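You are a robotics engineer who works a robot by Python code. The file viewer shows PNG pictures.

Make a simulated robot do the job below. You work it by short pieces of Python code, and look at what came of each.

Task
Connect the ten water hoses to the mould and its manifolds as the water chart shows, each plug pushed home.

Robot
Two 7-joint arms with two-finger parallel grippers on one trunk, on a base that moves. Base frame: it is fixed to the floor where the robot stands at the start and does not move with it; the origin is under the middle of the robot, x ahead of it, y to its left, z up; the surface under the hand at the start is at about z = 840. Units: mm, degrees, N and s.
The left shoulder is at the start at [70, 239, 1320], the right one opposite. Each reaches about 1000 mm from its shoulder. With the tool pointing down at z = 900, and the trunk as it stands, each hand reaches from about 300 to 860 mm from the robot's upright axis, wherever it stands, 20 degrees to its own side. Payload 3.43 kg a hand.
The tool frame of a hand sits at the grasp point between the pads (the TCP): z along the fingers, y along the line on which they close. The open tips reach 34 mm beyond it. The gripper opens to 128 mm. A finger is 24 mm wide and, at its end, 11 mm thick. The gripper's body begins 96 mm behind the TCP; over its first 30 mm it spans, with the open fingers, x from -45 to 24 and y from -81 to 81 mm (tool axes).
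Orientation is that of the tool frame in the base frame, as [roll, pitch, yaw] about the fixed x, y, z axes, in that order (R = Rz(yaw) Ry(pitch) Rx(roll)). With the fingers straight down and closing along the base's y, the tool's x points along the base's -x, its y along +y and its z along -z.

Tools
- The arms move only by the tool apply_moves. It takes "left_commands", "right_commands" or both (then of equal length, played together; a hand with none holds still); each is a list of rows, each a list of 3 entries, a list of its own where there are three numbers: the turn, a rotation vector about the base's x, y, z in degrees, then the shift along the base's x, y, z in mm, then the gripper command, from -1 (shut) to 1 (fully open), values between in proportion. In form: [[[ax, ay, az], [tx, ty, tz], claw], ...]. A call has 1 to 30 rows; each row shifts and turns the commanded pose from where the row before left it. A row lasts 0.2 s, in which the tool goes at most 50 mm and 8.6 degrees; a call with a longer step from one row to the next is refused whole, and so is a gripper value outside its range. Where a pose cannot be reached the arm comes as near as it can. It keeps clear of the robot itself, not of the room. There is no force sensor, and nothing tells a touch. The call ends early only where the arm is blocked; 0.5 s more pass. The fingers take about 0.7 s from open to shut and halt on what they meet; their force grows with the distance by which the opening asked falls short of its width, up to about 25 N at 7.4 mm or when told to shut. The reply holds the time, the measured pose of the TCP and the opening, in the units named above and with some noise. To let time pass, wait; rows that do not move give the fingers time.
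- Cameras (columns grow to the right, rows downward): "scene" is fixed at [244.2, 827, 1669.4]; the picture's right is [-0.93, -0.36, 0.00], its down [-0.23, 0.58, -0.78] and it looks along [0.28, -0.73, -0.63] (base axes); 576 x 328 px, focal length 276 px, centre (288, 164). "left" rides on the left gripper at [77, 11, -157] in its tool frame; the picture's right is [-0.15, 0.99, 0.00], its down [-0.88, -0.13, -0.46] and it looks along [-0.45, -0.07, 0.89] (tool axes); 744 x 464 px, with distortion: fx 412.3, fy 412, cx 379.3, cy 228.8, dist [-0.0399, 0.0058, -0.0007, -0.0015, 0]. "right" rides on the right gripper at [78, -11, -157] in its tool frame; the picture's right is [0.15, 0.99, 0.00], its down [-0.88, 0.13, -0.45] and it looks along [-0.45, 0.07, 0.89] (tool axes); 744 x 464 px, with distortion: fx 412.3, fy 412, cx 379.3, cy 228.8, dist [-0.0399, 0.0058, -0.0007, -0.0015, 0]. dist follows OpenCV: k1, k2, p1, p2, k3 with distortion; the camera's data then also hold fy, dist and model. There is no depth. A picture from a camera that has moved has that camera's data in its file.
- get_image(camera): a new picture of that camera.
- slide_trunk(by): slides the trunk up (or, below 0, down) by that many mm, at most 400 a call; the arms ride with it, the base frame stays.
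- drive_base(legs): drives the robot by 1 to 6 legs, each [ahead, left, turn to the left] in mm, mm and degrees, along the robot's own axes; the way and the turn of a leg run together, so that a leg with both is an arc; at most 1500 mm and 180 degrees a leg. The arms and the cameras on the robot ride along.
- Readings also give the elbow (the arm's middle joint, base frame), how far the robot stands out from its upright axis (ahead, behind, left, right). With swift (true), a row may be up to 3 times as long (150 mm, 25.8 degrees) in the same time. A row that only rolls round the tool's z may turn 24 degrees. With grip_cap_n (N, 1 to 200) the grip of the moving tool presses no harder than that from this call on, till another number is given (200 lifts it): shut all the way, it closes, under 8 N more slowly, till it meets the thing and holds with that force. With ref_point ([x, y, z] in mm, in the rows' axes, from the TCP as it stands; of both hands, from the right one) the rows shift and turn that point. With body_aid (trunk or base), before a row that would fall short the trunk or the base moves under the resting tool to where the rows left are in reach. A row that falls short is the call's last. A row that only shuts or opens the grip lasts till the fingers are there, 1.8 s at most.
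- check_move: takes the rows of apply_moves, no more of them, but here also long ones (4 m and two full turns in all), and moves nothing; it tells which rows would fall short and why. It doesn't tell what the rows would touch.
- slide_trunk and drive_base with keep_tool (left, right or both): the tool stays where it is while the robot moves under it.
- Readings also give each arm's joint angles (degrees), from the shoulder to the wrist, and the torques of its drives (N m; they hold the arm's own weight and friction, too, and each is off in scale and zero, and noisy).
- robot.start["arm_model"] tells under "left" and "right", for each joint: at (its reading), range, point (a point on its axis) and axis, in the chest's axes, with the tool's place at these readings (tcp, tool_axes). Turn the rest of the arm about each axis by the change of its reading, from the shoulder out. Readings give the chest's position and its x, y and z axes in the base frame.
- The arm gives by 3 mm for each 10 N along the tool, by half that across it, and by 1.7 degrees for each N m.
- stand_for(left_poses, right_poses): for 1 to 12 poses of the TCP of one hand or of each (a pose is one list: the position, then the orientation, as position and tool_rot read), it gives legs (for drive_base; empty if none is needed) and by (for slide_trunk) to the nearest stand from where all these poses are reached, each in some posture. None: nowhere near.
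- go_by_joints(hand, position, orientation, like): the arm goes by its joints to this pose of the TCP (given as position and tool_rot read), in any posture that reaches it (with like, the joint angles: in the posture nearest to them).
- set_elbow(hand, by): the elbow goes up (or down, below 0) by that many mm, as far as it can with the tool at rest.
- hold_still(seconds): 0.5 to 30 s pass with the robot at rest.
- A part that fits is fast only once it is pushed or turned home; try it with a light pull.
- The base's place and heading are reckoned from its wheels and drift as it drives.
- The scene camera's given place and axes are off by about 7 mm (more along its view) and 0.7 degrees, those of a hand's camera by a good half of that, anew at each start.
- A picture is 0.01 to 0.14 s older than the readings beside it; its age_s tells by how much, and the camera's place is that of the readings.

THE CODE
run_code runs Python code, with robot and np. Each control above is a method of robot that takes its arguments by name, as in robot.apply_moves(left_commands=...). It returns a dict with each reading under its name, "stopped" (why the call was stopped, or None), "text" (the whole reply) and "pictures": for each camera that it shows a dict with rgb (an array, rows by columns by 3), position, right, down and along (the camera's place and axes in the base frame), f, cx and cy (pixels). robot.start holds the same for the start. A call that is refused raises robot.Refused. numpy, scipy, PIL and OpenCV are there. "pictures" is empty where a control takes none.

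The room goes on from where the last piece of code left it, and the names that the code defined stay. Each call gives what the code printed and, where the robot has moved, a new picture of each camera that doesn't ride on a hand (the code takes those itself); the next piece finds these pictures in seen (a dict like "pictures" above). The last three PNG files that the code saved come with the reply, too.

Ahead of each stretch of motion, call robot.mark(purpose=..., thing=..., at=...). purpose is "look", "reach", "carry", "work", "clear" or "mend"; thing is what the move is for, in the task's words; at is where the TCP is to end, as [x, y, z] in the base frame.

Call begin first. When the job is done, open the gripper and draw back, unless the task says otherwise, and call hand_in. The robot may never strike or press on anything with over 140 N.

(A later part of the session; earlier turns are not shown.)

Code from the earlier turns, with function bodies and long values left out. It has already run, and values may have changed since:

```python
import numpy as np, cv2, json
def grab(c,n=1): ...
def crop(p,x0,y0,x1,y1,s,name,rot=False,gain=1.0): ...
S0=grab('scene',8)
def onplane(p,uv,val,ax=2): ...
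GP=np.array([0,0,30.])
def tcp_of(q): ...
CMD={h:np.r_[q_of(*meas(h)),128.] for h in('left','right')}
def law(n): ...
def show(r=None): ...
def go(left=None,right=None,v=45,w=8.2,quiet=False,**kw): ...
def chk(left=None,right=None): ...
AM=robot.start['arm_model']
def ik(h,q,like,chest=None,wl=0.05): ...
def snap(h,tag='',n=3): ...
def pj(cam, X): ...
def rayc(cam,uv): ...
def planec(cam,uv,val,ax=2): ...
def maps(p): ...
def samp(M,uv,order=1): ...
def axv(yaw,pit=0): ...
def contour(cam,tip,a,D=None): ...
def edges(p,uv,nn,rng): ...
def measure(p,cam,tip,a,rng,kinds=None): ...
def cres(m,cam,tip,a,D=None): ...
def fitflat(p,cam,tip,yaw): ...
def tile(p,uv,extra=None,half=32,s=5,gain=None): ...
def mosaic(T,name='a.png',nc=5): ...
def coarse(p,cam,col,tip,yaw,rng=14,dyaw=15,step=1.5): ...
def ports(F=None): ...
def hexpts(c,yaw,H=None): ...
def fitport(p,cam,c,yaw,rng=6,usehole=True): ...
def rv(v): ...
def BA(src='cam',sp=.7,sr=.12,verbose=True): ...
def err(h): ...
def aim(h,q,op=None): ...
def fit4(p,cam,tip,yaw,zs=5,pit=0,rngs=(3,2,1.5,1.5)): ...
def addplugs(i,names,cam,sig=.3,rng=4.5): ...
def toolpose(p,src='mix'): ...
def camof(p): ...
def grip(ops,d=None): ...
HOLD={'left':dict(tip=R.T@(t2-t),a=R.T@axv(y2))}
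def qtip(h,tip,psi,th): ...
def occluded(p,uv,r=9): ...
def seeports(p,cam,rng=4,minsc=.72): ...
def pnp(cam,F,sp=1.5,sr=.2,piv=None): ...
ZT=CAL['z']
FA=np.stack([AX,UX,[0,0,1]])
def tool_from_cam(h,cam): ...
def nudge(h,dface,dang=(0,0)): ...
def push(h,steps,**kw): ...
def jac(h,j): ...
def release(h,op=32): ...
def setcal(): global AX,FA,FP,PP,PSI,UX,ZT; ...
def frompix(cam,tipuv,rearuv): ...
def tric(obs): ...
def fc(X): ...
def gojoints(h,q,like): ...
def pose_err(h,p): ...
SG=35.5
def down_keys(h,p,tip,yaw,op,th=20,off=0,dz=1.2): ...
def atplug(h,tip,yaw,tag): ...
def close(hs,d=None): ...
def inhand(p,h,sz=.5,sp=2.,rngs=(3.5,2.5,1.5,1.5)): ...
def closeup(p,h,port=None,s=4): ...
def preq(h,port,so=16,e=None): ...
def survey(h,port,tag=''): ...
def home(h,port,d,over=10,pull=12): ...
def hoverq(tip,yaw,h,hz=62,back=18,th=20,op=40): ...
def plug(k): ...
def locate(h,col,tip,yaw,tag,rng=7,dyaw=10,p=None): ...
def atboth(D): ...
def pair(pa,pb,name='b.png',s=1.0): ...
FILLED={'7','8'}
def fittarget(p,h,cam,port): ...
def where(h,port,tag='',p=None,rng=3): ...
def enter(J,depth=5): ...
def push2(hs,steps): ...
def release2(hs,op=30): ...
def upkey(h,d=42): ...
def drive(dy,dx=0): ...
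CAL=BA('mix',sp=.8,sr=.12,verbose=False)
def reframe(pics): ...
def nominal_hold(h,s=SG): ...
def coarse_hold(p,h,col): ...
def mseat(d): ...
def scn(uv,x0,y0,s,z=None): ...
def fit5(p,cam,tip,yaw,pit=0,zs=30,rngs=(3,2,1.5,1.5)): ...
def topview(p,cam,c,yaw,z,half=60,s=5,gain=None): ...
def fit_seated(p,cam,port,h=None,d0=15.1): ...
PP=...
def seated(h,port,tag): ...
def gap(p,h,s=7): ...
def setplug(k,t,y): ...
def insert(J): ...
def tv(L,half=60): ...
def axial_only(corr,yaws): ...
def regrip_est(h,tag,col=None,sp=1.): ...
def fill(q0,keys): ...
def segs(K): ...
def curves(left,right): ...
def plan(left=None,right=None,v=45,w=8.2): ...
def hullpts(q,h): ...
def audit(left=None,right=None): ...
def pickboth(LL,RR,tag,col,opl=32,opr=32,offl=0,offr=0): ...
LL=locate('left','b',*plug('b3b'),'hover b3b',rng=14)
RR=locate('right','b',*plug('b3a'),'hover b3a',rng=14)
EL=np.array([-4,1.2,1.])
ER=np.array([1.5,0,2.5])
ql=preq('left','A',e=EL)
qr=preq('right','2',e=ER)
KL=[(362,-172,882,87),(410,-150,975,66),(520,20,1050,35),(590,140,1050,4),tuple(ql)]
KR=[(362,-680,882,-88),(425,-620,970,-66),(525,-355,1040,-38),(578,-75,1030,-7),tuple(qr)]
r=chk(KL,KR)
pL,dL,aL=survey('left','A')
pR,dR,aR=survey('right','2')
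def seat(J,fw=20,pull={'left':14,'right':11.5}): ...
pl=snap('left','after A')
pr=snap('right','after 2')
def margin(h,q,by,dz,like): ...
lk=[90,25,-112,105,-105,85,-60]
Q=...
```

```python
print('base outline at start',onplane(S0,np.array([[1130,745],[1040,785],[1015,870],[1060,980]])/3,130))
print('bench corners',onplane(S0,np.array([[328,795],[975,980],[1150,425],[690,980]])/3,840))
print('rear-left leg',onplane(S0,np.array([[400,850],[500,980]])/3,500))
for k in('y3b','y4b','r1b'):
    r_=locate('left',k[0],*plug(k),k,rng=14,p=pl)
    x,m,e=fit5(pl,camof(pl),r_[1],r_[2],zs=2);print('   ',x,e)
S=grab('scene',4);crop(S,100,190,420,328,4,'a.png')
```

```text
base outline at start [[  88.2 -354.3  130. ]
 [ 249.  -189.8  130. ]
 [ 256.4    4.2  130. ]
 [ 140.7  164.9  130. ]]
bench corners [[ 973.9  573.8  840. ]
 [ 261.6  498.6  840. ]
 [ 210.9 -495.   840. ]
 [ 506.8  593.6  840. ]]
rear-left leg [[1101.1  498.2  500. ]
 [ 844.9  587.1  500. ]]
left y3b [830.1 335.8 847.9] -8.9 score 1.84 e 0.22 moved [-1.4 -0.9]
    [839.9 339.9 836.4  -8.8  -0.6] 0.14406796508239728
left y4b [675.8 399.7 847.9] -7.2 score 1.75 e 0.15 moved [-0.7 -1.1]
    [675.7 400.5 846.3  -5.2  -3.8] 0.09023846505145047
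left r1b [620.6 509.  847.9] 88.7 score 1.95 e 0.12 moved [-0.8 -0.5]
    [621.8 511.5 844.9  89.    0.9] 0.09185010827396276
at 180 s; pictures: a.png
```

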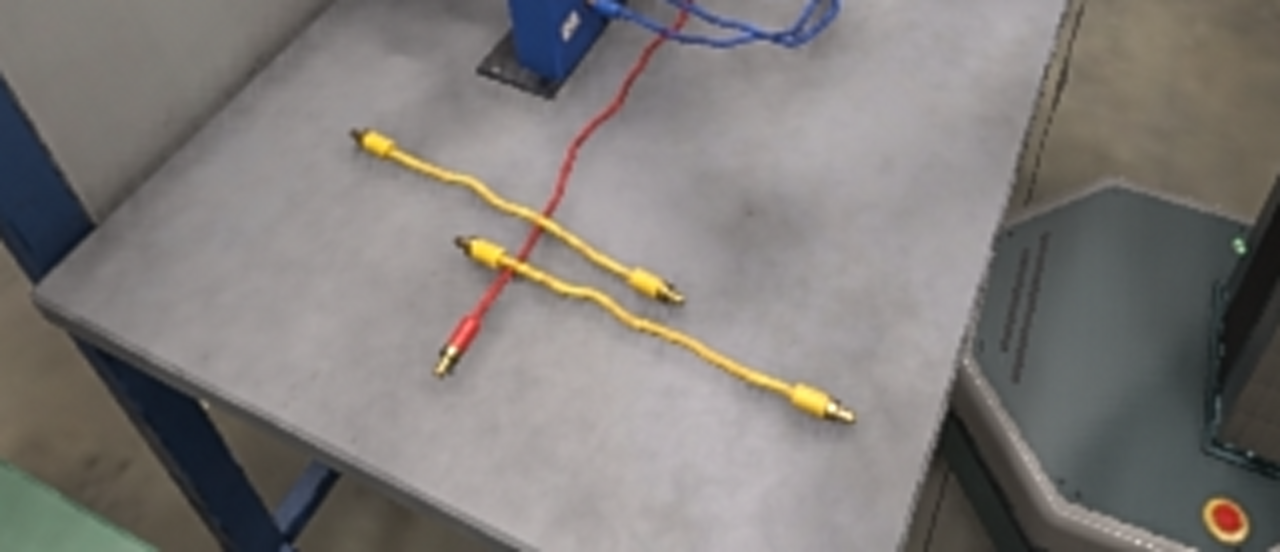

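```python
robot.mark(purpose='reach',thing='yellow hose for 1 to 4, both plugs',at=[641,404,879])
drive(340)
pl=snap('left','after drive 2');pr=snap('right','after drive 2')
for p in(pl,pr):
    cam=camof(p);F={k:f for k,f in seeports(p,cam,rng=9).items() if k not in FILLED};p['F']=F
    print(p['hand'],{k:np.round(FA@(F[k]['c']-PP[k]),1)[1:].tolist() for k in F})
for k in('y3b','y4b','r1b'):
    for p in(pl,pr): r_=locate(p['hand'],k[0],*plug(k),k,rng=14,p=p)
pair(pl,pr)
```

```text
[-1.9, 226.6, 0.2] [4.3, 231.6, 1318.7] None
t 183.1 stopped None
  left G [ 585.1  518.9 1096.4    0.1   13.7    0.1] err [-2.7  0.1  1.7 -0.1 -0.2 -0.1] open 29.1 j [113, 53, -114, 119, -93, 73, -115] elb [332, 793, 1419]
  right G [ 578.9  270.9 1092.8  -11.6   14.1    0.4] err [ 0.4 -2.2  2.8  0.1  0.2  0.4] open 30.0 j [99, 11, -95, 104, -97, 88, -75] elb [493, -57, 1384]
left {}
right {'1': [4.7, -1.9]}
left y3b [828.9 343.4 847.9] -7.2 score 1.73 e 0.21 moved [-2.7  6.7]
right y3b [830.1 344.9 847.9] -6.3 score 0.8 e 0.09 moved [-1.4  8.2]
left y4b [674.5 407.2 847.9] -3.5 score 1.72 e 0.19 moved [-2.   6.4]
right y4b [674.4 407.3 847.9] -6.0 score 1.89 e 0.12 moved [-2.1  6.4]
left r1b [619.3 515.3 847.9] 88.8 score 1.99 e 0.12 moved [-2.   5.8]
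right r1b [618.9 516.1 847.9] 89.1 score 1.96 e 0.1 moved [-2.4  6.6]
at 183 s; pictures: scene, b.png
```

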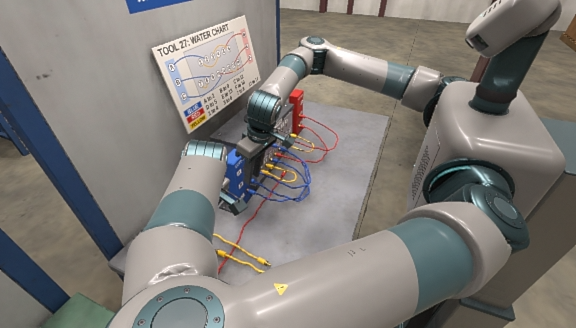

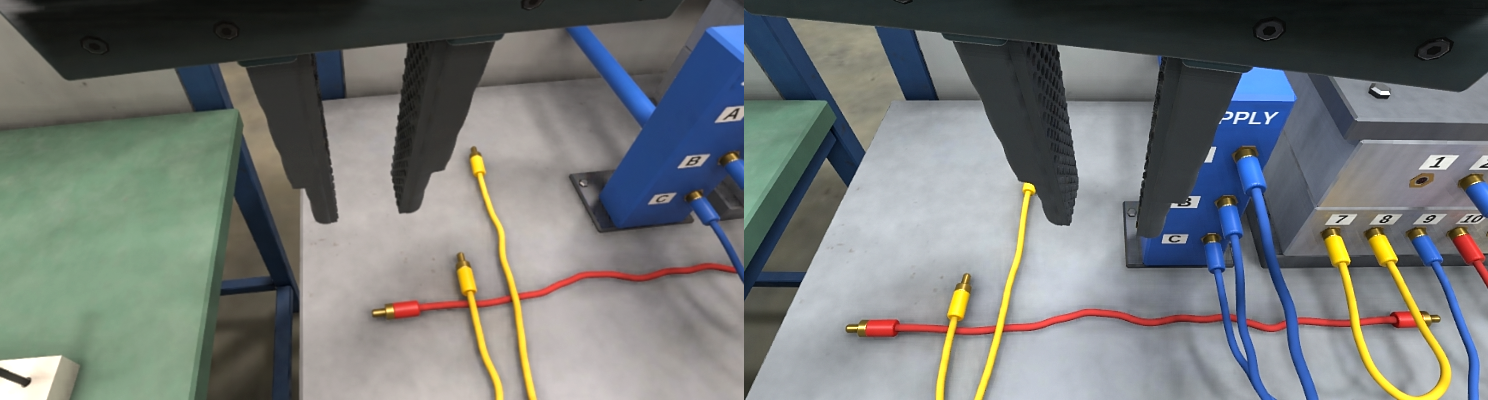

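```python
def shiftmodel(dx,dy):
    CAL['F']=CAL['F'].copy();CAL['F'][:2]+=[dx,dy]
    for k,v in CAL['pl'].items(): CAL['pl'][k]=np.r_[v[:2]+[dx,dy],v[2]]
    setcal()
shiftmodel(-1.5,5.8)
def hq(tip,yaw,th,hz=60,op=36):
    g=np.array([tip[0],tip[1],ZT])-(SG+hz*np.tan(np.radians(th))*.8)*axv(yaw)+[0,0,hz];return (g[0],g[1],g[2],yaw,th,0,op)
ql=hq(plug('y4b')[0],-5.5,3);qr=hq(plug('y4a')[0],plug('y4a')[1]-360,4);print(np.round(ql),np.round(qr))
KL=[(620,505,1070,-2,10),(645,450,990,-5,5,0,36),ql];KR=[(500,255,1050,-70,8),(380,360,980,-150,5,0,36),qr]
audit(KL,KR)
dl=ql[:2]+(847,);dr=qr[:2]+(847,)
r=chk(KL+[dl],KR+[dr])
```

```text
[637. 410. 908.  -6.   3.   0.  36.] [ 350.  429.  908. -182.    4.    0.   36.]
hands min 47 at 54 | rear-rear [243, 253, 259, 263, 266, 263, 258, 256, 257, 258, 263] max 266 | fixtures {'left': (108, 'blue'), 'right': (94, 'blue')}
every row is in reach
at 183 s; pictures: scene
```

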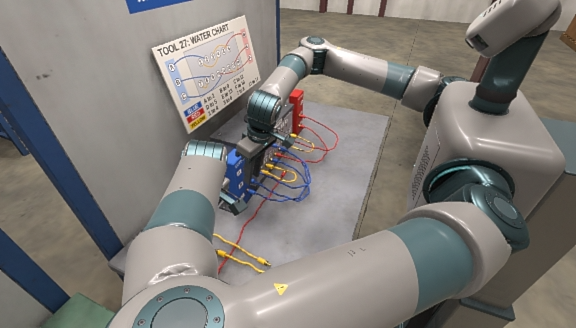

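```python
go(left=KL,right=KR)
def locate5(h,col,tip,yaw,tag,rng=12,dyaw=10,p=None):
    p=p or snap(h,tag);cam=camof(p)
    t,y,sc=coarse(p,cam,col,np.r_[tip[:2],ZT],yaw,rng=rng,dyaw=dyaw);t,y,m,e=fitflat(p,cam,t,y);x,m,e5=fit5(p,cam,t,y,zs=1.)
    print(h,tag,t,round(y,1),'score',round(sc,2),'e',round(e,2),'moved',(t-tip)[:2],'| free',x,round(e5,2))
    return p,t,y,tile(p,pj(cam,contour(cam,t,axv(y))[0])[::2],None,half=80,s=2.5),x
LL=locate5('left','y',*plug('y4b'),'hover y4b');RR=locate5('right','y',*plug('y4a'),'hover y4a')
mosaic([LL[3],tv(LL),RR[3]])
```

```text
t 188.1 stopped None
  left G [632.6 410.  907.4  -5.4   2.9   0. ] err [-4.5 -0.3 -0.4  0.1 -0.1  0. ] open 36.2 j [92, 31, -116, 95, -93, 63, -121] elb [450, 667, 1321]
  right G [ 352.   426.4  909.5 -181.5    4.2    0.7] err [ 1.7 -2.9  1.6  0.1  0.2  0.7] open 35.9 j [78, -12, -103, 100, -99, 80, 115] elb [472, 114, 1233]
left hover y4b [674.3 406.9 847.9] -4.6 score 1.78 e 0.23 moved [-0.7  0.3] | free [674.2 406.8 846.2  -4.8  -3.5] 0.13
right hover y4a [312.2 431.3 847.9] 177.5 score 2.0 e 0.2 moved [0.8 0.9] | free [312.3 431.3 848.3 177.4   0.5] 0.19
at 188 s; pictures: scene, a.png
```

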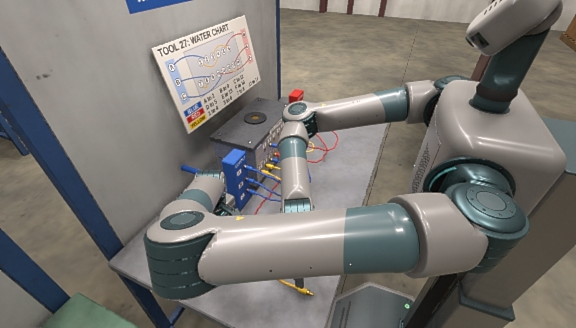

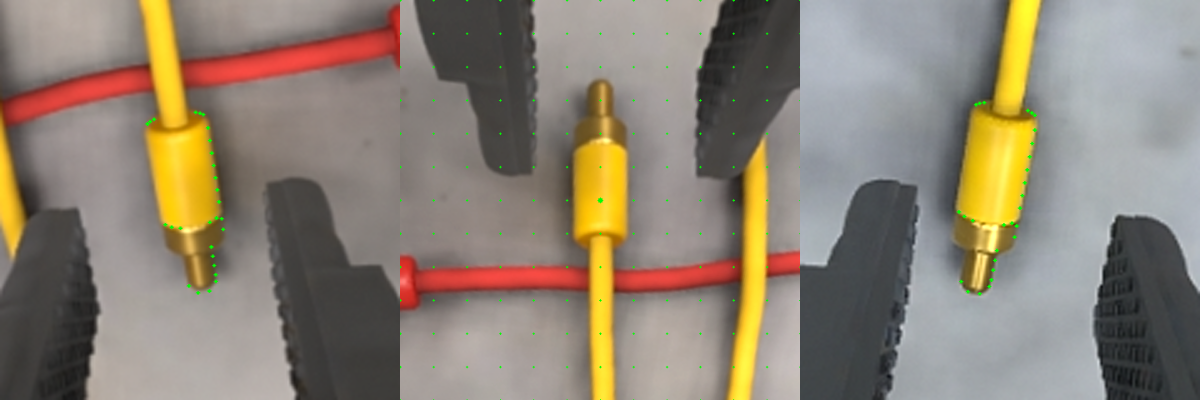

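```python
def pick2(LL,RR,tag,col,th,dz,op=(30,30),off=(0,0),pit=(0,0)):
    K={};D={}
    for i,(h,L) in enumerate((('left',LL),('right',RR))):
        if L:
            k=down_keys(h,L[0],L[1],L[2],op[i],th=th[i],off=off[i],dz=dz[i])
            if th[i]<10: k[0]=(k[1][0],k[1][1])+k[0][2:]
            K[h]=k;D[h]=(i,L)
    go(**K,v=22,quiet=True);c2={}
    for h,(i,L) in D.items():
        p,tp,yw=atplug(h,L[1],L[2],'at '+tag);t,R=toolpose(p);a=axv(yw);n=np.array([-a[1],a[0],0]);d=t+R@GP-tp
        assert abs(d@n-off[i])<4 and abs(-d@a-SG)<6
        c2[h]=(-d@a-SG)*a*.8+np.array([0,0,np.clip(dz[i]+(.9 if h=='right' else 0)-d[2],-2,1)])
        if pit[i]:
            x,m,e=fit5(p,camof(p),tp,yw,pit[i],zs=.7);HOLD[h]=dict(tip=R.T@(x[:3]-t),a=R.T@axv(x[3],x[4]));print('  tilted',x,e)
    close(list(D),c2 if max(np.linalg.norm(c) for c in c2.values())>1.5 else None)
    return [closeup(regrip_est(h,'gripped '+tag,col),h,None,3) for h in D]
T=pick2(LL,RR,'y4','y',th=(3,4),dz=(.3,-1.),pit=(-3.5,0));mosaic(T);show()
```

```text
left plug [675.  407.3 847.9] -4.8 e 0.45 free z -0.5 | G: s 36.2 side 0.9 dz 2.3 dyaw -0.1
  tilted [673.8 407.4 847.9  -4.8  -4. ] 0.2420023775425389
right plug [311.4 431.9 847.9] 177.6 e 0.35 free z 1.8 | G: s 36.4 side 1.3 dz 0.8 dyaw 0.1
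closed [14.6, 14.6]
left gripped ds 1.0 [-0.45 -0.23 -0.07 -0.85 -0.03] e 0.19 slide -1.08 [-35.09  -0.16  32.6 ] pitch -3.1
right gripped ds 0.0 [-0.42  0.09 -0.19 -0.39  0.27] e 0.21 slide -0.79 [-35.57  -0.12  32.5 ] pitch 0.4
t 190.6 stopped None
  left G [639.7 410.2 848.4  -4.9   2.9  -0.3] err [-3.6  0.1  1.  -0.2 -0.2 -0.3] open 14.6 j [86, 29, -117, 89, -96, 59, -122] elb [453, 656, 1281]
  right G [ 346.8  427.6  848.1 -182.3    4.4    0.2] err [ 0.8 -3.8  3.6  0.4  0.5  0.7] open 14.6 j [73, -12, -108, 96, -104, 77, 114] elb [460, 111, 1193]
at 191 s; pictures: scene, a.png
```

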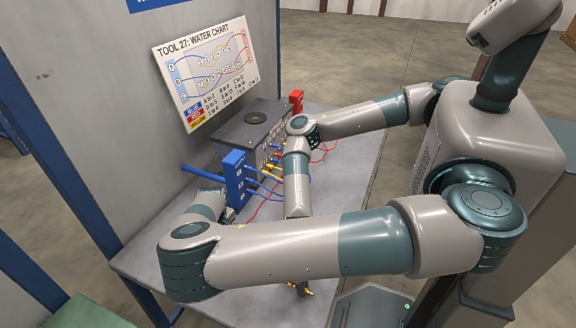

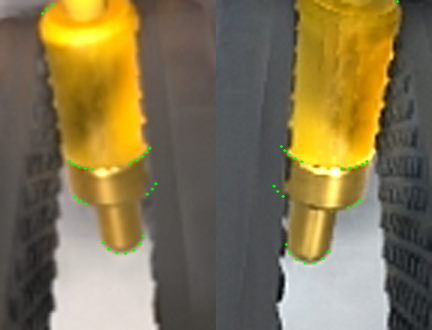

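```python
def arcR(L,al,th,dz=0,LEN=264):
    a=np.radians(al);ch=LEN*(np.sin(a)/a if al else 1);psr=L[3]-180+2*al
    g=np.array(L[:3])-12.6*axv(L[3])+ch*axv(L[3]+180+al)+12.6*axv(psr)+[0,0,dz]
    return (g[0],g[1],g[2],psr,th,0)
def thins(h): a=HOLD[h]['a'];return float(np.degrees(np.arctan2(a[2],-a[0])))
tl,tr=thins('left'),thins('right');print(tl,tr)
KL=[(640,408,890,-5,tl),(625,385,990,-4,tl),(605,335,1090,-2.3,tl)]
KR=[arcR(KL[0],3,tr,-3),arcR(KL[1],28,tr),arcR(KL[2],57,tr)];print(np.round(KR))
audit(KL,KR);r=chk(KL,KR);assert 'every row is in reach' in r['text']
robot.mark(purpose='carry',thing='yellow hose to ports 1 and 4',at=[612,0,1025])
go(left=KL,right=KR,quiet=True)
drive(-210)
pl=snap('left','after drive 3');pr=snap('right','after drive 3')
for p in(pl,pr):
    cam=camof(p);F={k:f for k,f in seeports(p,cam,rng=12,minsc=.6).items() if k not in FILLED};p['F']=F
    print(p['hand'],{k:np.round(FA@(F[k]['c']-PP[k]),1)[1:].tolist() for k in F})
pair(pl,pr)
```

```text
5.89101856366429 4.016498906091761
[[ 351.  418.  887. -179.    4.    0.]
 [ 373.  273.  990. -128.    4.    0.]
 [ 468.  142. 1090.  -68.    4.    0.]]
hands min 34 at 15 | rear-rear [274, 261, 254, 252, 254, 255, 252, 246, 239, 230, 223] max 274 | fixtures {'left': (96, 'blue'), 'right': (182, 'blue')}
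every row is in reach
[-0.0, 19.4, 0.1] [7.0, 15.2, 1319.4] None
t 198.2 stopped None
  left G [ 604.9  121.2 1090.2   -2.4    5.7   -0.1] err [-3.   1.2  1.  -0.2 -0.3 -0. ] open 14.5 j [108, 28, -109, 106, -83, 74, -108] elb [445, 426, 1431]
  right G [ 470.6  -75.  1093.1  -68.2    4.4    0.5] err [ 1.4 -1.9  3.   0.   0.5  0.2] open 14.7 j [100, 28, -94, 125, -85, 90, -15] elb [463, -395, 1382]
left {'1': [1.3, 4.5], '3': [3.3, 5.0], '4': [4.5, 5.1], '5': [5.5, 5.3]}
right {'1': [-1.1, 2.4], '3': [-0.6, 2.7], '4': [-0.1, 2.9], '5': [0.2, 3.1]}
at 198 s; pictures: scene, b.png
```

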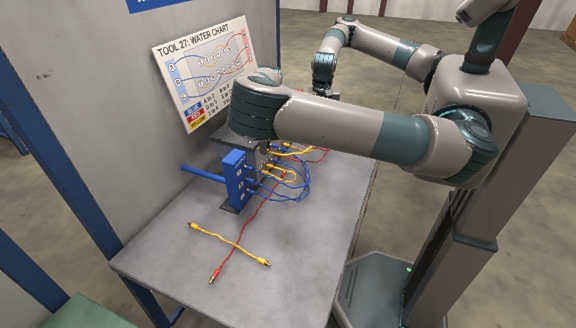

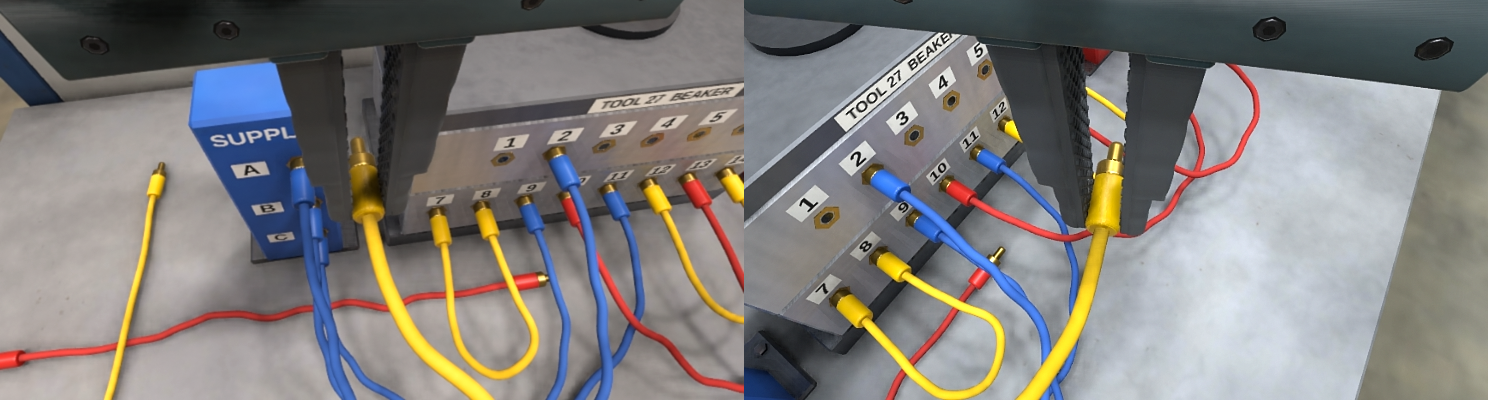

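```python
reframe([pl,pr])
for p in(pl,pr):
    cam=camof(p);F={k:f for k,f in seeports(p,cam,rng=4).items() if k not in FILLED}
    print(p['hand'],{k:np.round(FA@(F[k]['c']-PP[k]),1)[1:].tolist() for k in F})
for h,p in(('left',pl),('right',pr)):
    (tp,a),x,m=inhand(p,h);print(h,x,m['e']);HOLD[h]=dict(tip=tp,a=a)
ql=preq('left','1',so=15,e=np.array([-3,1.5,1.]));print(ql)
KL=[(600,25,1060,ql[3],ql[4]),tuple(ql)];KR=[arcR(KL[0],57,tr,5),arcR(ql+[12,0,0,0,0,0],57,tr,15)]
audit(KL,KR);r=chk(KL,KR);assert 'every row is in reach' in r['text']
go(left=KL,right=KR,quiet=True)
pL,dL,aL=survey('left','1');pr=snap('right','wait 4')
pair(pL,pr);mosaic([closeup(pL,'left','1',4)])
```

```text
reframe [3.26, -1.44, 0.11, -0.61]
left {'1': [0.1, -0.6], '3': [0.3, -0.3], '4': [0.5, -0.4], '5': [0.5, -0.4]}
right {'1': [0.3, -1.1], '3': [-0.4, -1.0], '4': [-0.6, -0.8], '5': [-0.9, -0.8]}
left [-0.  0. -0.  1. -0.] 0.2330911048625216
right [-0.3  0.  -0.1 -0.1  0.4] 0.18151598974274225
[621.7  -2.8 992.6  -2.2   6.9   0. ]
hands min 56 at 59 | rear-rear [225, 224, 224, 223, 223, 223, 223, 222, 221, 219, 217] max 225 | fixtures {'left': (35, 'mould'), 'right': (108, 'mould')}
every row is in reach
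inhand [ 0.01  0.09 -0.03 -0.72  0.31] e 0.17 n 34 [-35.04  -0.22  32.7 ]
left 1 tip(ax,left,up) [-15.08  -0.54  -0.13] ang [-0.4   0.27] ['3', '4', '5', '6', '1'] pnp [ 0.45  0.39 -0.27] 0.07 target [-0.09, -0.05] n17
at 201 s; pictures: scene, b.png, a.png
```

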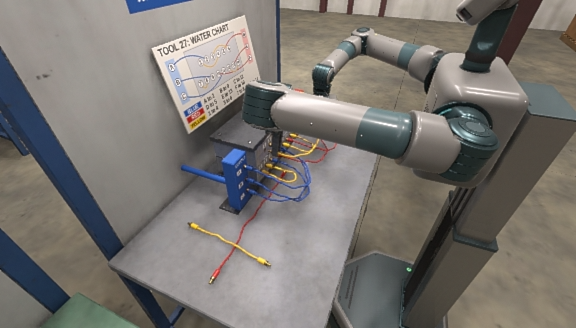

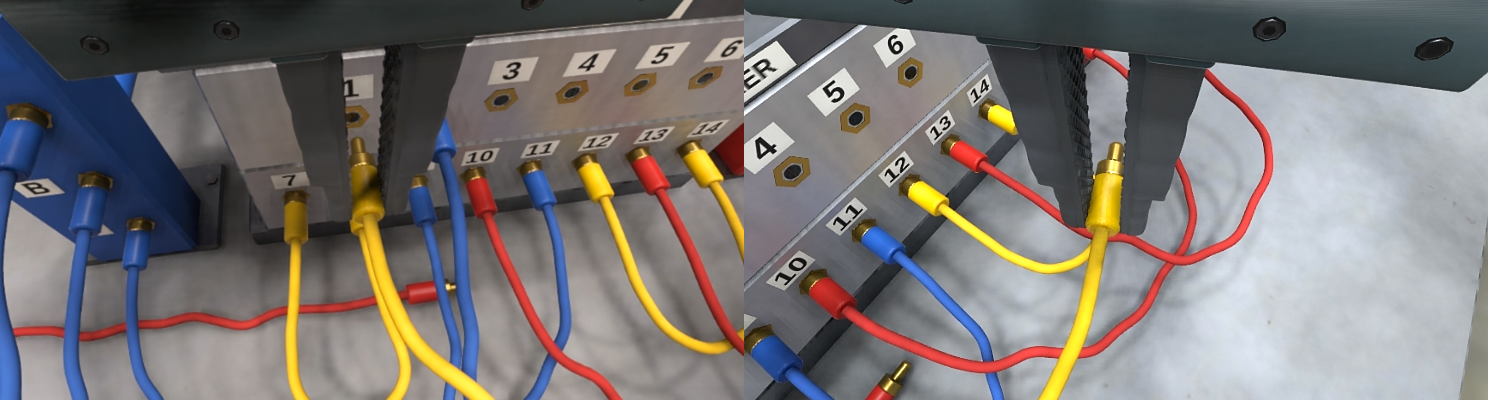

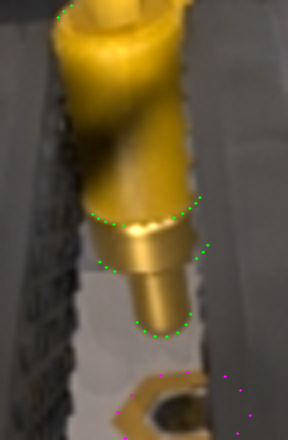

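```python
def seated(h,port,tag):
    p,d,ang=where(h,port,tag);x,m,_,e=fit_seated(p,p['cam'],port,h);v=FA@(PP[port]-p['cam'][0]);ms=d[0]+d[2]/(-v[2]/v[0])
    print('   plug itself: depth %.2f yaw %.1f pitch %.1f e %.2f | by hand %.2f'%(*x,e,ms));return p,x[0],ms
ok=insert({'left':('1',dL,aL)})
```

```text
left 1 tip(ax,left,up) [ 4.53 -0.35 -0.25] ang [-0.31  0.02] ['3', '4', '5', '6', '1'] pnp [ 1.02 -0.32 -1.03] 0.13 target [0.42, 0.29] n7
 t 203.6 left err [-14.8   1.1   2.6] open 14.5 tq45 [-10.0, -3.84]
left 1 tip(ax,left,up) [14.99 -0.04  0.27] ang [-0.36 -1.01] ['3', '4', '5'] pnp [ 1.06  0.06 -0.16] 0.15 
   plug itself: depth 15.17 yaw -0.2 pitch -0.8 e 0.47 | by hand 15.17
 t 204.6 left err [1.  1.4 1.1] open 14.5 tq45 [-1.24, 0.66]
left 1 tip(ax,left,up) [14.89 -0.02  0.56] ang [-0.32  0.44] ['3', '4', '5'] pnp [-0.01  0.09 -0.19] 0.04 
   plug itself: depth 11.51 yaw -1.4 pitch -11.7 e 0.18 | by hand 15.28
ok True
at 205 s; pictures: scene, a.png
```

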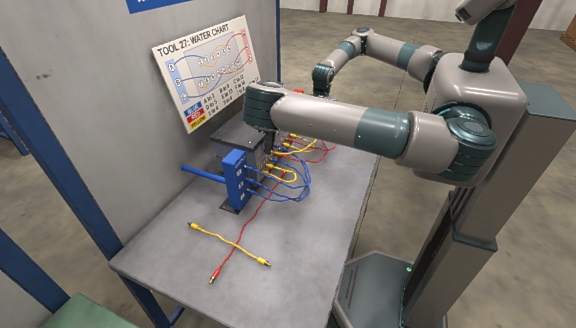

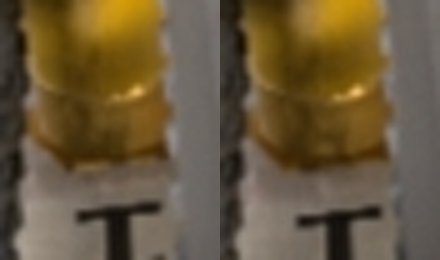

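```python
robot.mark(purpose='carry',thing='yellow hose plug to port 4',at=[610,-137,1025])
release2(['left'])
qr=preq('right','4',so=15,e=np.array([1.5,-1.5,2.5]));c=CMD['right'];print(qr)
KL=[upkey('left',45),(615,70,1080,-3),(600,170,1095,-5,5)];KR=[tuple(c[:3]+[4,0,0])+(c[3]+2,),(560,-175,1012,-32),tuple(qr)]
audit(KL,KR);r=chk(KL,KR);assert 'every row is in reach' in r['text']
go(left=KL,right=KR,quiet=True)
pR,dR,aR=survey('right','4');pl=snap('left','after 1')
pair(pl,pR);mosaic([closeup(pR,'right','4',4)])
```

```text
[ 611.9 -131.3  992.1   -2.2    3.9    0. ]
hands min 59 at 14 | rear-rear [232, 229, 227, 229, 236, 246, 257, 270, 286, 304, 319] max 319 | fixtures {'left': (8, 'mould'), 'right': (40, 'mould')}
every row is in reach
inhand [-0.05 -0.07 -0.02  0.13 -0.11] e 0.17 n 36 [-35.27  -0.37  32.38]
right 4 tip(ax,left,up) [-13.26   0.45   0.04] ang [-0.76  0.66] ['6', '4'] pnp [ 1.12 -0.49 -0.65] 0.05 target [0.56, -0.27] n15
at 209 s; pictures: scene, b.png, a.png
```

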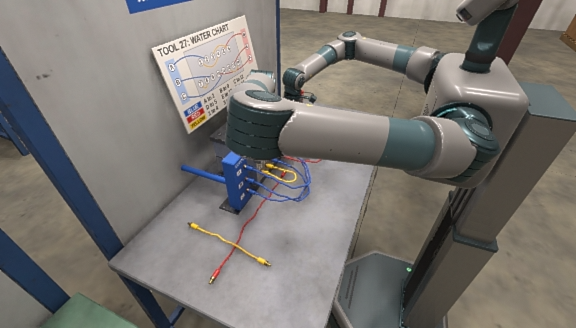

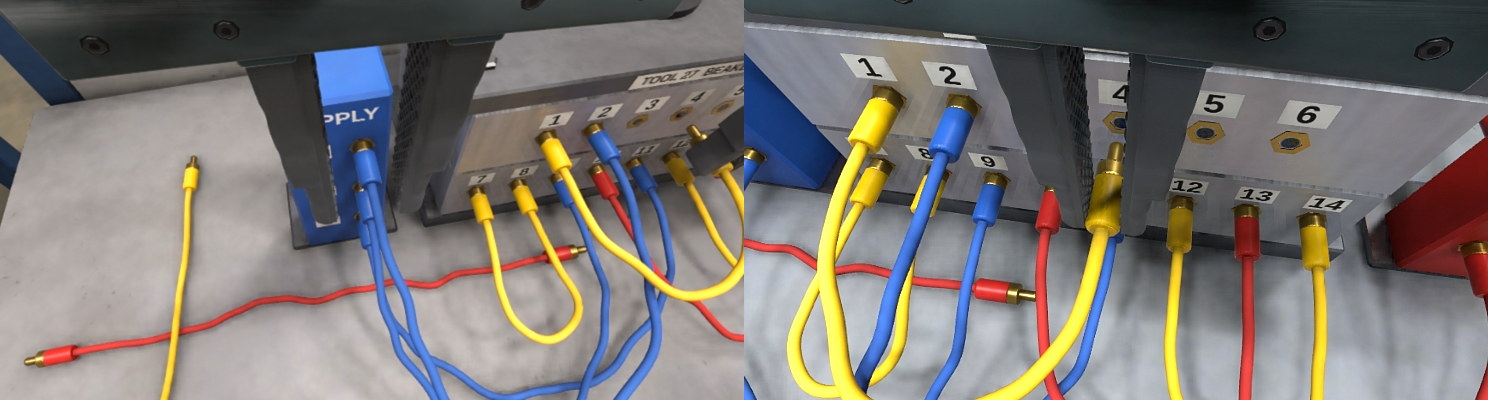

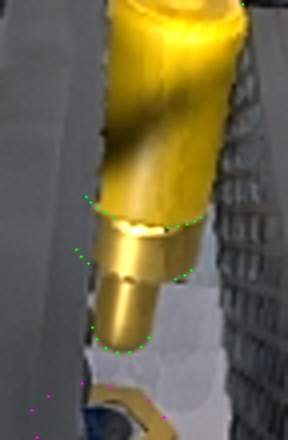

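```python
ok=insert({'right':('4',dR,aR)})
```

```text
right 4 tip(ax,left,up) [ 4.12 -0.14 -0.47] ang [-0.35 -0.23] ['5', '4'] pnp [ 0.55 -0.39 -0.6 ] 0.06 target [0.24, -0.16] n9
 t 211.9 right err [-6.6 -1.1  1.4] open 14.7 tq45 [-6.62, -4.33]
right 4 tip(ax,left,up) [15.79 -0.22 -0.76] ang [-0.31 -1.07] ['6'] pnp [ 0.52 -0.41  0.47] 0.01 
   plug itself: depth 15.49 yaw 0.4 pitch -1.0 e 0.19 | by hand 15.35
 t 212.7 right err [ 4.8 -0.7  3.2] open 14.7 tq45 [1.24, 0.71]
right 4 tip(ax,left,up) [14.97 -0.15  0.13] ang [-0.41  0.21] ['5', '6'] pnp [ 0.03 -0.16 -0.4 ] 0.03 
   plug itself: depth 14.78 yaw 0.0 pitch -0.8 e 0.21 | by hand 15.05
ok True
at 213 s; pictures: scene, a.png
```

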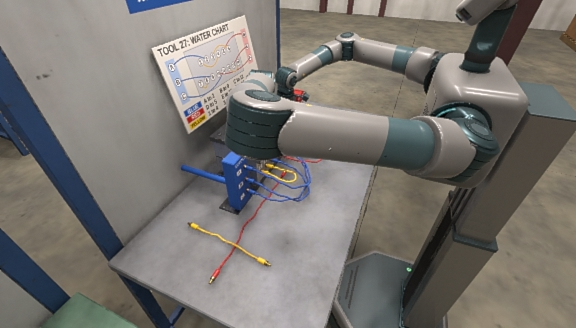

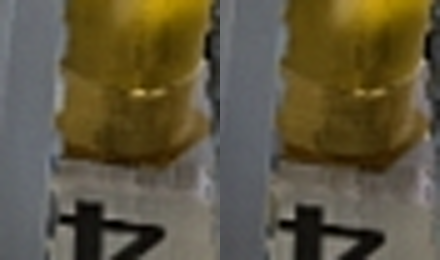

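```python
robot.mark(purpose='clear',thing='yellow plug in port 4',at=[560,-90,1120])
release2(['right'])
go(right=[upkey('right',45),(595,-110,1090,-20)],quiet=True)
pr=snap('right','after 4')
robot.mark(purpose='reach',thing='yellow hose for 3 to 6, both plugs',at=[795,347,879])
drive(210)
pl=snap('left','after drive 4');pr2=snap('right','after drive 4')
for p in(pl,pr2):
    cam=camof(p);F={k:f for k,f in seeports(p,cam,rng=12,minsc=.6).items() if k not in FILLED};p['F']=F
    print(p['hand'],{k:np.round(FA@(F[k]['c']-PP[k]),1)[1:].tolist() for k in F})
for k in('r1b','r1a'):
    r_=locate('left' if k=='r1b' else 'right',k[0],*plug(k),k,rng=14,p=pl if k=='r1b' else pr2)
ql=hq(plug('y3b')[0],-9,5);qr=hq(plug('y3a')[0],plug('y3a')[1]-360,4);print(np.round(ql),np.round(qr))
KL=[(660,385,1075,-6,5),(765,355,985,-9,5,0,36),ql];KR=[(540,165,1075,-70,4),(505,320,990,-150,4,0,36),qr]
audit(KL,KR)
r=chk(KL+[ql[:2]+(847,)],KR+[qr[:2]+(847,)])
pair(pl,pr2)
```

```text
[-1.7, 227.7, 0.6] [5.8, 228.5, 1323.3] None
t 216.9 stopped None
  left G [ 595.3  388.9 1097.1   -4.8    4.7   -0.3] err [-4.2  1.1  2.6 -0.2 -0.4 -0.3] open 29.7 j [108, 35, -109, 108, -83, 76, -114] elb [421, 688, 1430]
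  right G [ 595.3  105.3 1093.6  -19.8    3.6    0. ] err [ 1.7 -2.4  2.5 -0.2  0.4  0.2] open 29.7 j [98, 32, -96, 106, -87, 87, -86] elb [452, -204, 1376]
left {}
right {'3': [2.8, -0.8], '5': [2.5, -0.5], '6': [2.7, -0.5]}
left r1b [620.5 516.7 847.9] 88.9 score 1.95 e 0.08 moved [-1.4  2.9]
right r1a [603.5 -76.8 847.9] -91.3 score 1.7 e 0.16 moved [-0.4  3.3]
[793. 348. 908.  -9.   5.   0.  36.] [ 510.  384.  908. -184.    4.    0.   36.]
hands min 26 at 40 | rear-rear [277, 262, 249, 238, 228, 222, 223, 231, 242, 253, 261] max 277 | fixtures {'left': (62, 'blue'), 'right': (63, 'blue')}
every row is in reach
at 217 s; pictures: scene, b.png
```

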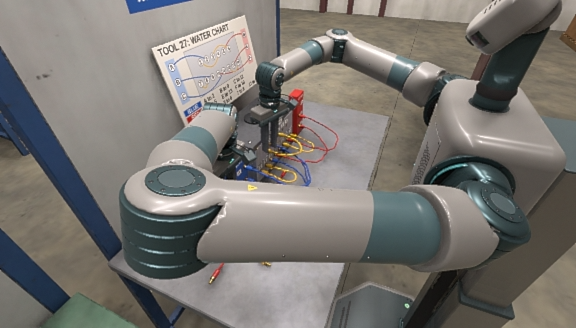

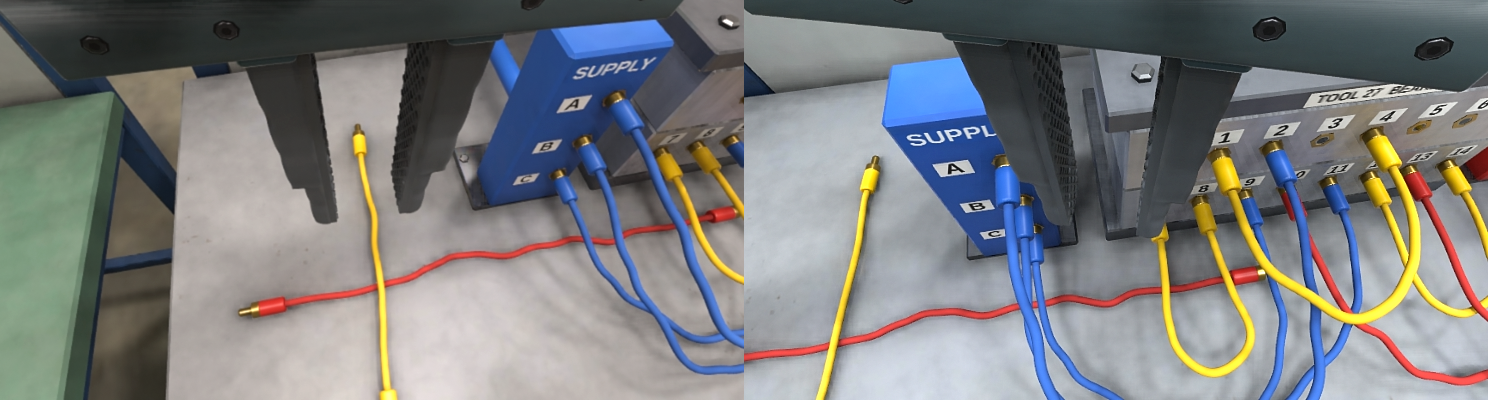

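```python
shiftmodel(-.8,3)
for xx in(820,880,940): print(xx,onplane(S0,np.array([[188.3,133.5],[151.3,47.8]]),xx,ax=0))
ql=hq(plug('y3b')[0],-9,5);qr=hq(plug('y3a')[0],plug('y3a')[1]-360,4)
KL=[(690,385,1065,-6,5),(780,358,975,-9,5,0,36),ql];KR=[(520,145,1080,-70,4),(485,310,1000,-150,4,0,36),qr]
audit(KL,KR)
r=chk(KL+[ql[:2]+(847,)],KR+[qr[:2]+(847,)])
```

```text
820 [[ 820.   235.9 1185.6]
 [ 820.   282.2 1464.4]]
880 [[ 880.   174.3 1135.1]
 [ 880.   225.4 1443.1]]
940 [[ 940.   112.7 1084.7]
 [ 940.   168.6 1421.7]]
hands min 47 at 59 | rear-rear [277, 275, 278, 282, 281, 277, 275, 276, 277, 270, 261] max 282 | fixtures {'left': (62, 'blue'), 'right': (62, 'blue')}
every row is in reach
at 217 s; pictures: scene
```

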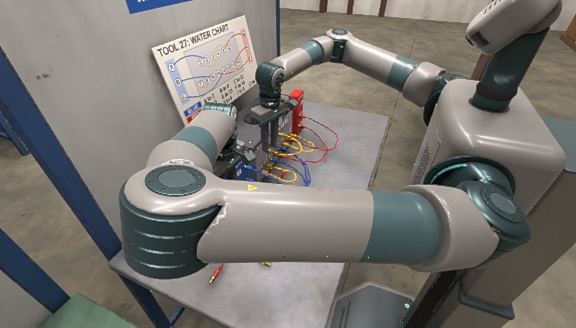

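```python
go(left=KL,right=KR)
LL=locate5('left','y',*plug('y3b'),'hover y3b');RR=locate5('right','y',*plug('y3a'),'hover y3a')
mosaic([LL[3],RR[3]])
```

```text
t 222.3 stopped None
  left G [787.6 350.3 908.7  -9.    4.5  -0.2] err [-4.8 -0.3  0.8 -0.  -0.5 -0.2] open 34.9 j [85, 12, -108, 52, -84, 68, -149] elb [490, 528, 1281]
  right G [ 510.2  380.9  908.6 -184.2    4.6    0.6] err [ 0.8 -6.2  0.7 -0.1  0.6  0.6] open 34.9 j [83, -5, -105, 83, -91, 75, 93] elb [493, 56, 1270]
left hover y3b [830.5 346.1 847.9] -7.4 score 1.96 e 0.15 moved [-1.2  1.6] | free [830.1 346.2 848.1  -7.4  -1. ] 0.16
right hover y3a [469.2 391.8 847.9] 173.6 score 1.98 e 0.09 moved [-1.4  2. ] | free [469.2 391.8 847.8 173.6   0.2] 0.09
at 222 s; pictures: scene, a.png
```

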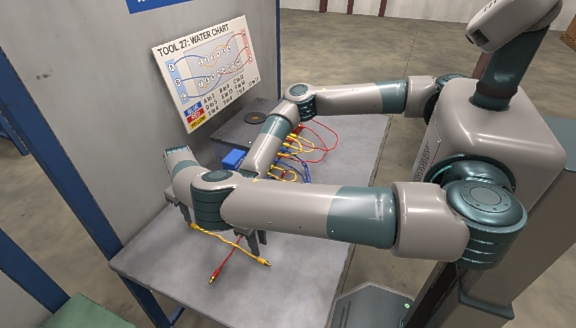

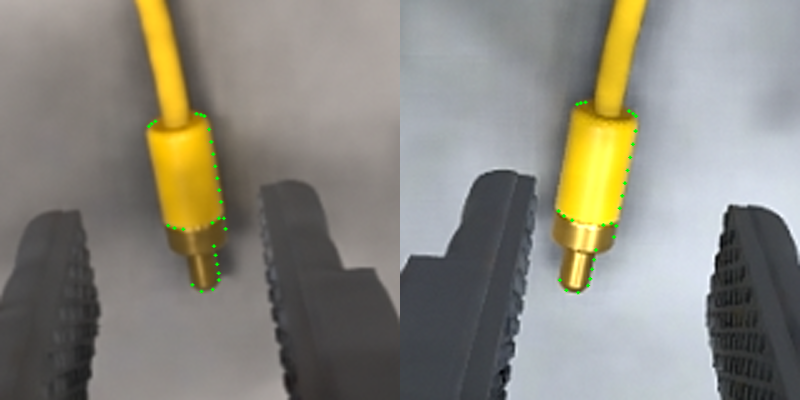

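```python
T=pick2(LL,RR,'y3','y',th=(5,4),dz=(-.6,-1.))
tl,tr=thins('left'),thins('right');print(tl,tr);c=CMD['left']
KL=[(c[0]-4,c[1],890,-8,tl),(725,350,990,-5,tl),(605,325,1090,-2.3,tl)]
KR=[arcR(KL[0],2,tr,-2,LEN=267),arcR(KL[1],28,tr,LEN=267),arcR(KL[2],57,tr)];print(np.round(KR),CMD['right'])
audit(KL,KR);r=chk(KL,KR);assert 'every row is in reach' in r['text']
robot.mark(purpose='carry',thing='yellow hose to ports 3 and 6',at=[612,-90,1025])
go(left=KL,right=KR,quiet=True)
drive(-260)
pl=snap('left','after drive 5');pr=snap('right','after drive 5')
for p in(pl,pr):
    cam=camof(p);F={k:f for k,f in seeports(p,cam,rng=12,minsc=.6).items() if k not in FILLED};p['F']=F
    print(p['hand'],{k:np.round(FA@(F[k]['c']-PP[k]),1)[1:].tolist() for k in F})
pair(pl,pr)
```

```text
left plug [830.  345.7 847.9] -7.9 e 0.25 free z 0.8 | G: s 35.9 side -0.1 dz 0.7 dyaw 0.0
right plug [470.1 392.1 847.9] 173.7 e 0.28 free z 0.9 | G: s 35.2 side -0.4 dz 0.7 dyaw -0.1
closed [14.5, 14.6]
left gripped ds 0.0 [-0.01 -0.17  0.03  0.34 -0.07] e 0.17 slide 0.06 [-35.74  -0.13  33.96] pitch -0.3
right gripped ds 0.5 [-0.15 -0.02 -0.04 -0.52  0.72] e 0.21 slide 0.32 [-35.56  -0.45  33.16] pitch 0.2
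5.085805740432794 3.6833858644578577
[[ 506.  381.  888. -184.    4.    0.]
 [ 468.  241.  990. -129.    4.    0.]
 [ 468.  132. 1090.  -68.    4.    0.]] [ 503.2  392.9  846.5 -186.4    3.6   -0.4    0. ]
hands min 44 at 14 | rear-rear [276, 265, 259, 259, 260, 258, 251, 244, 237, 229, 223] max 276 | fixtures {'left': (56, 'blue'), 'right': (130, 'blue')}
every row is in reach
[1.2, -35.8, 0.4] [7.0, -34.7, 1323.6] None
t 233.0 stopped None
  left G [ 600.6   65.6 1094.7   -2.3    4.8   -0.1] err [-6.  -2.4  2.9 -0.4 -0.8 -0.3] open 14.5 j [106, 27, -106, 105, -83, 76, -108] elb [452, 374, 1425]
  right G [ 472.6 -132.  1090.   -68.1    4.3    0.3] err [ 2.9 -5.6  1.7 -0.2  0.2  0.6] open 14.6 j [102, 29, -98, 126, -84, 86, -16] elb [460, -454, 1403]
left {'5': [-2.1, 1.5], '6': [-1.5, 1.9]}
right {'3': [-3.3, -1.6], '5': [-3.5, -1.2], '6': [-3.6, -0.8]}
at 233 s; pictures: scene, b.png
```

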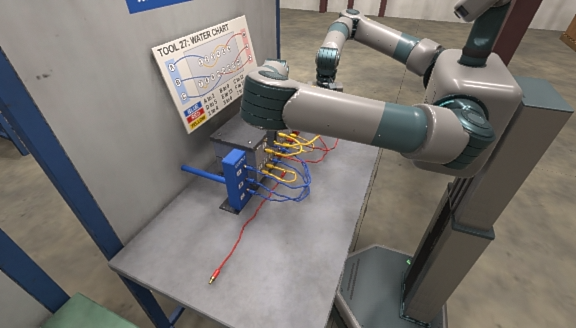

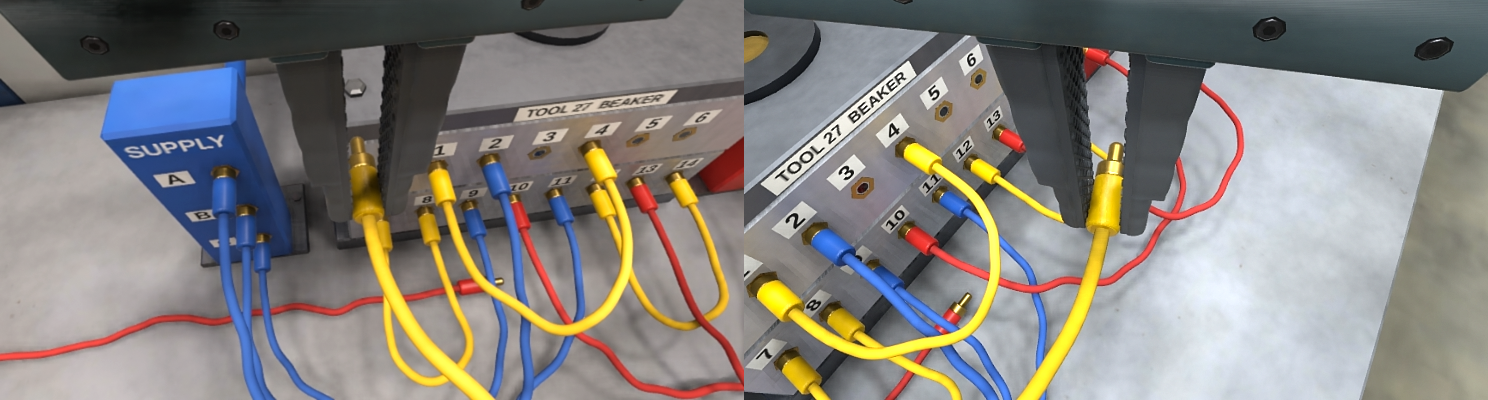

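```python
reframe([pl,pr])
for h,p in(('left',pl),('right',pr)):
    (tp,a),x,m=inhand(p,h);print(h,x,m['e']);HOLD[h]=dict(tip=tp,a=a)
eL=pose_err('left',pl);print(eL)
ql=preq('left','3',so=15,e=eL[:3]+[0,1,0]);ql[3:6]-=eL[3:]*.8;print(ql)
KL=[(606,-65,1075,ql[3],ql[4]),(612,ql[1]+2,1030),tuple(ql)];KR=[arcR(KL[0],57,tr,5),arcR(KL[1]+(ql[3],),57,tr,12),arcR(ql+[10,0,0,0,0,0],57,tr,25)]
audit(KL,KR);r=chk(KL,KR);assert 'every row is in reach' in r['text']
go(left=KL,right=KR,quiet=True)
pL,dL,aL=survey('left','3');pr=snap('right','wait 6')
pair(pL,pr);mosaic([closeup(pL,'left','3',4)])
```

```text
reframe [-0.59, -3.21, 0.21, -0.38]
left [ 0.1  0.1  0.  -0.1  0.2] 0.20996359136555726
right [ 0.  -0.   0.  -0.2 -0.3] 0.1162841094357109
[-6.  -2.   1.5 -0.4 -0.8 -0.4]
[618.9 -88.5 993.9  -1.6   5.6   0.3]
hands min 57 at 59 | rear-rear [225, 225, 224, 224, 224, 224, 223, 223, 224, 222, 219] max 225 | fixtures {'left': (33, 'mould'), 'right': (115, 'mould')}
every row is in reach
inhand [-0.16 -0.01 -0.04 -0.06  0.01] e 0.19 n 34 [-35.67  -0.18  33.85]
left 3 tip(ax,left,up) [-17.6   -1.02  -0.42] ang [-0.56 -0.2 ] ['5', '6', '3'] pnp [-0.44  0.2  -0.04] 0.02 target [-0.08, -0.04] n15
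at 236 s; pictures: scene, b.png, a.png
```

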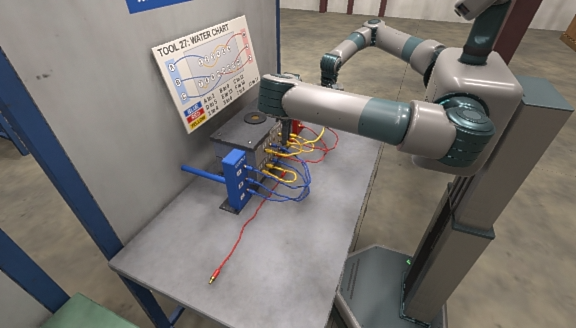

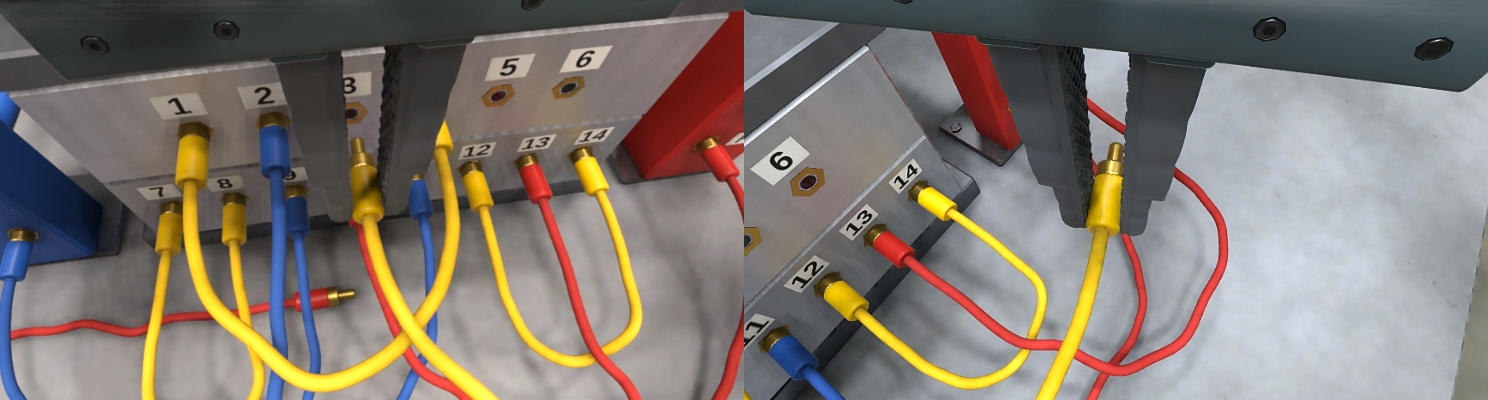

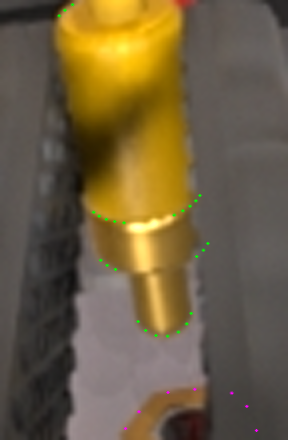

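```python
seat.__defaults__=(20,{'left':13.5,'right':10.3})
ok=insert({'left':('3',dL,aL)})
```

```text
left 3 tip(ax,left,up) [4.14 0.   0.2 ] ang [ 0.18 -0.1 ] ['5', '6', '3'] pnp [-0.25 -0.29  0.17] 0.1 target [-0.17, 0.31] n7
 t 238.3 left err [-18.7  -2.1   3.4] open 14.6 tq45 [-9.31, -4.16]
left 3 tip(ax,left,up) [15.39 -0.17 -0.22] ang [-0.02 -1.49] ['5', '6'] pnp [-0.21  0.34 -0.7 ] 0.02 
   plug itself: depth 15.39 yaw 0.3 pitch -0.8 e 0.34 | by hand 15.25
 t 239.5 left err [-5.1 -2.1  1.6] open 14.5 tq45 [-1.52, 0.38]
left 3 tip(ax,left,up) [15.2  -0.03  0.06] ang [0.08 0.12] ['5', '6'] pnp [-0.25  0.08 -0.33] 0.02 
   plug itself: depth 14.82 yaw -0.1 pitch -0.6 e 0.38 | by hand 15.24
ok True
at 240 s; pictures: scene, a.png
```

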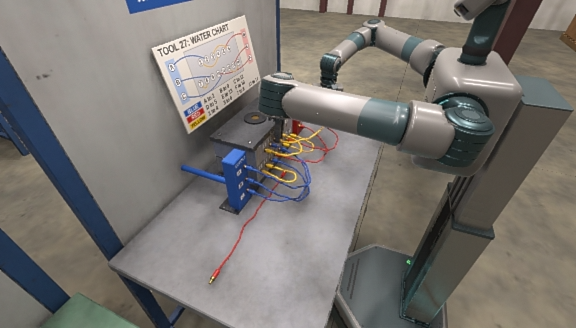

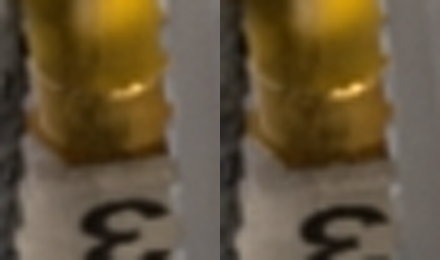

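```python
robot.mark(purpose='carry',thing='yellow hose plug to port 6',at=[607,-225,1025])
release2(['left'])
eR=pose_err('right',pr);print(eR)
qr=preq('right','6',so=16,e=eR[:3]*[.7,.8,1]);qr[4]-=eR[4]*.8;c=CMD['right'];print(qr)
KL=[upkey('left',48),(615,-10,1085,-3),(590,130,1095,15,12)];KR=[tuple(c[:3]+[4,0,0])+(c[3]+2,),(555,-258,1018,-32),tuple(qr)]
audit(KL,KR);r=chk(KL,KR);assert 'every row is in reach' in r['text']
go(left=KL,right=KR,quiet=True)
pR,dR,aR=survey('right','6');pl=snap('left','after 3');pair(pl,pR)
ok=insert({'right':('6',dR,aR)})
```

```text
[ 2.1 -4.5  3.7  0.   0.1  0.6]
[ 606.3 -217.4  991.8   -2.     3.4    0. ]
hands min 62 at 16 | rear-rear [236, 231, 229, 231, 238, 248, 262, 280, 304, 333, 359] max 359 | fixtures {'left': (3, 'mould'), 'right': (41, 'mould')}
every row is in reach
inhand [ 0.02  0.04 -0.02  0.18  0.23] e 0.1 n 36 [-35.6   -0.43  33.15]
right 6 tip(ax,left,up) [-16.61  -3.21  -0.81] ang [-0.91 -0.1 ] ['D', '6'] pnp [-0.66 -0.47 -0.24] 0.01 target [0.05, -0.11] n21
right 6 tip(ax,left,up) [ 5.4   0.08 -0.2 ] ang [-0.45 -0.26] ['6'] pnp [-0.96 -0.14 -0.61] 0.02 target [0.04, 2.1] n7
 t 247.1 right err [-8.7 -6.   5.1] open 14.6 tq45 [-8.48, -5.51]
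right 6 tip(ax,left,up) [16.15 -0.17  0.25] ang [-0.43 -1.41] [] pnp [0. 0. 0.] 0 
   plug itself: depth 15.27 yaw 0.5 pitch -6.9 e 0.19 | by hand 16.29
 t 247.7 right err [ 1.4 -6.8  4. ] open 14.5 tq45 [-1.96, -1.36]
right 6 tip(ax,left,up) [15.9  -0.5   0.28] ang [-0.56 -0.34] [] pnp [0. 0. 0.] 0 
   plug itself: depth 15.68 yaw 0.6 pitch -0.9 e 0.25 | by hand 16.06
ok True
at 248 s; pictures: scene, b.png, a.png
```

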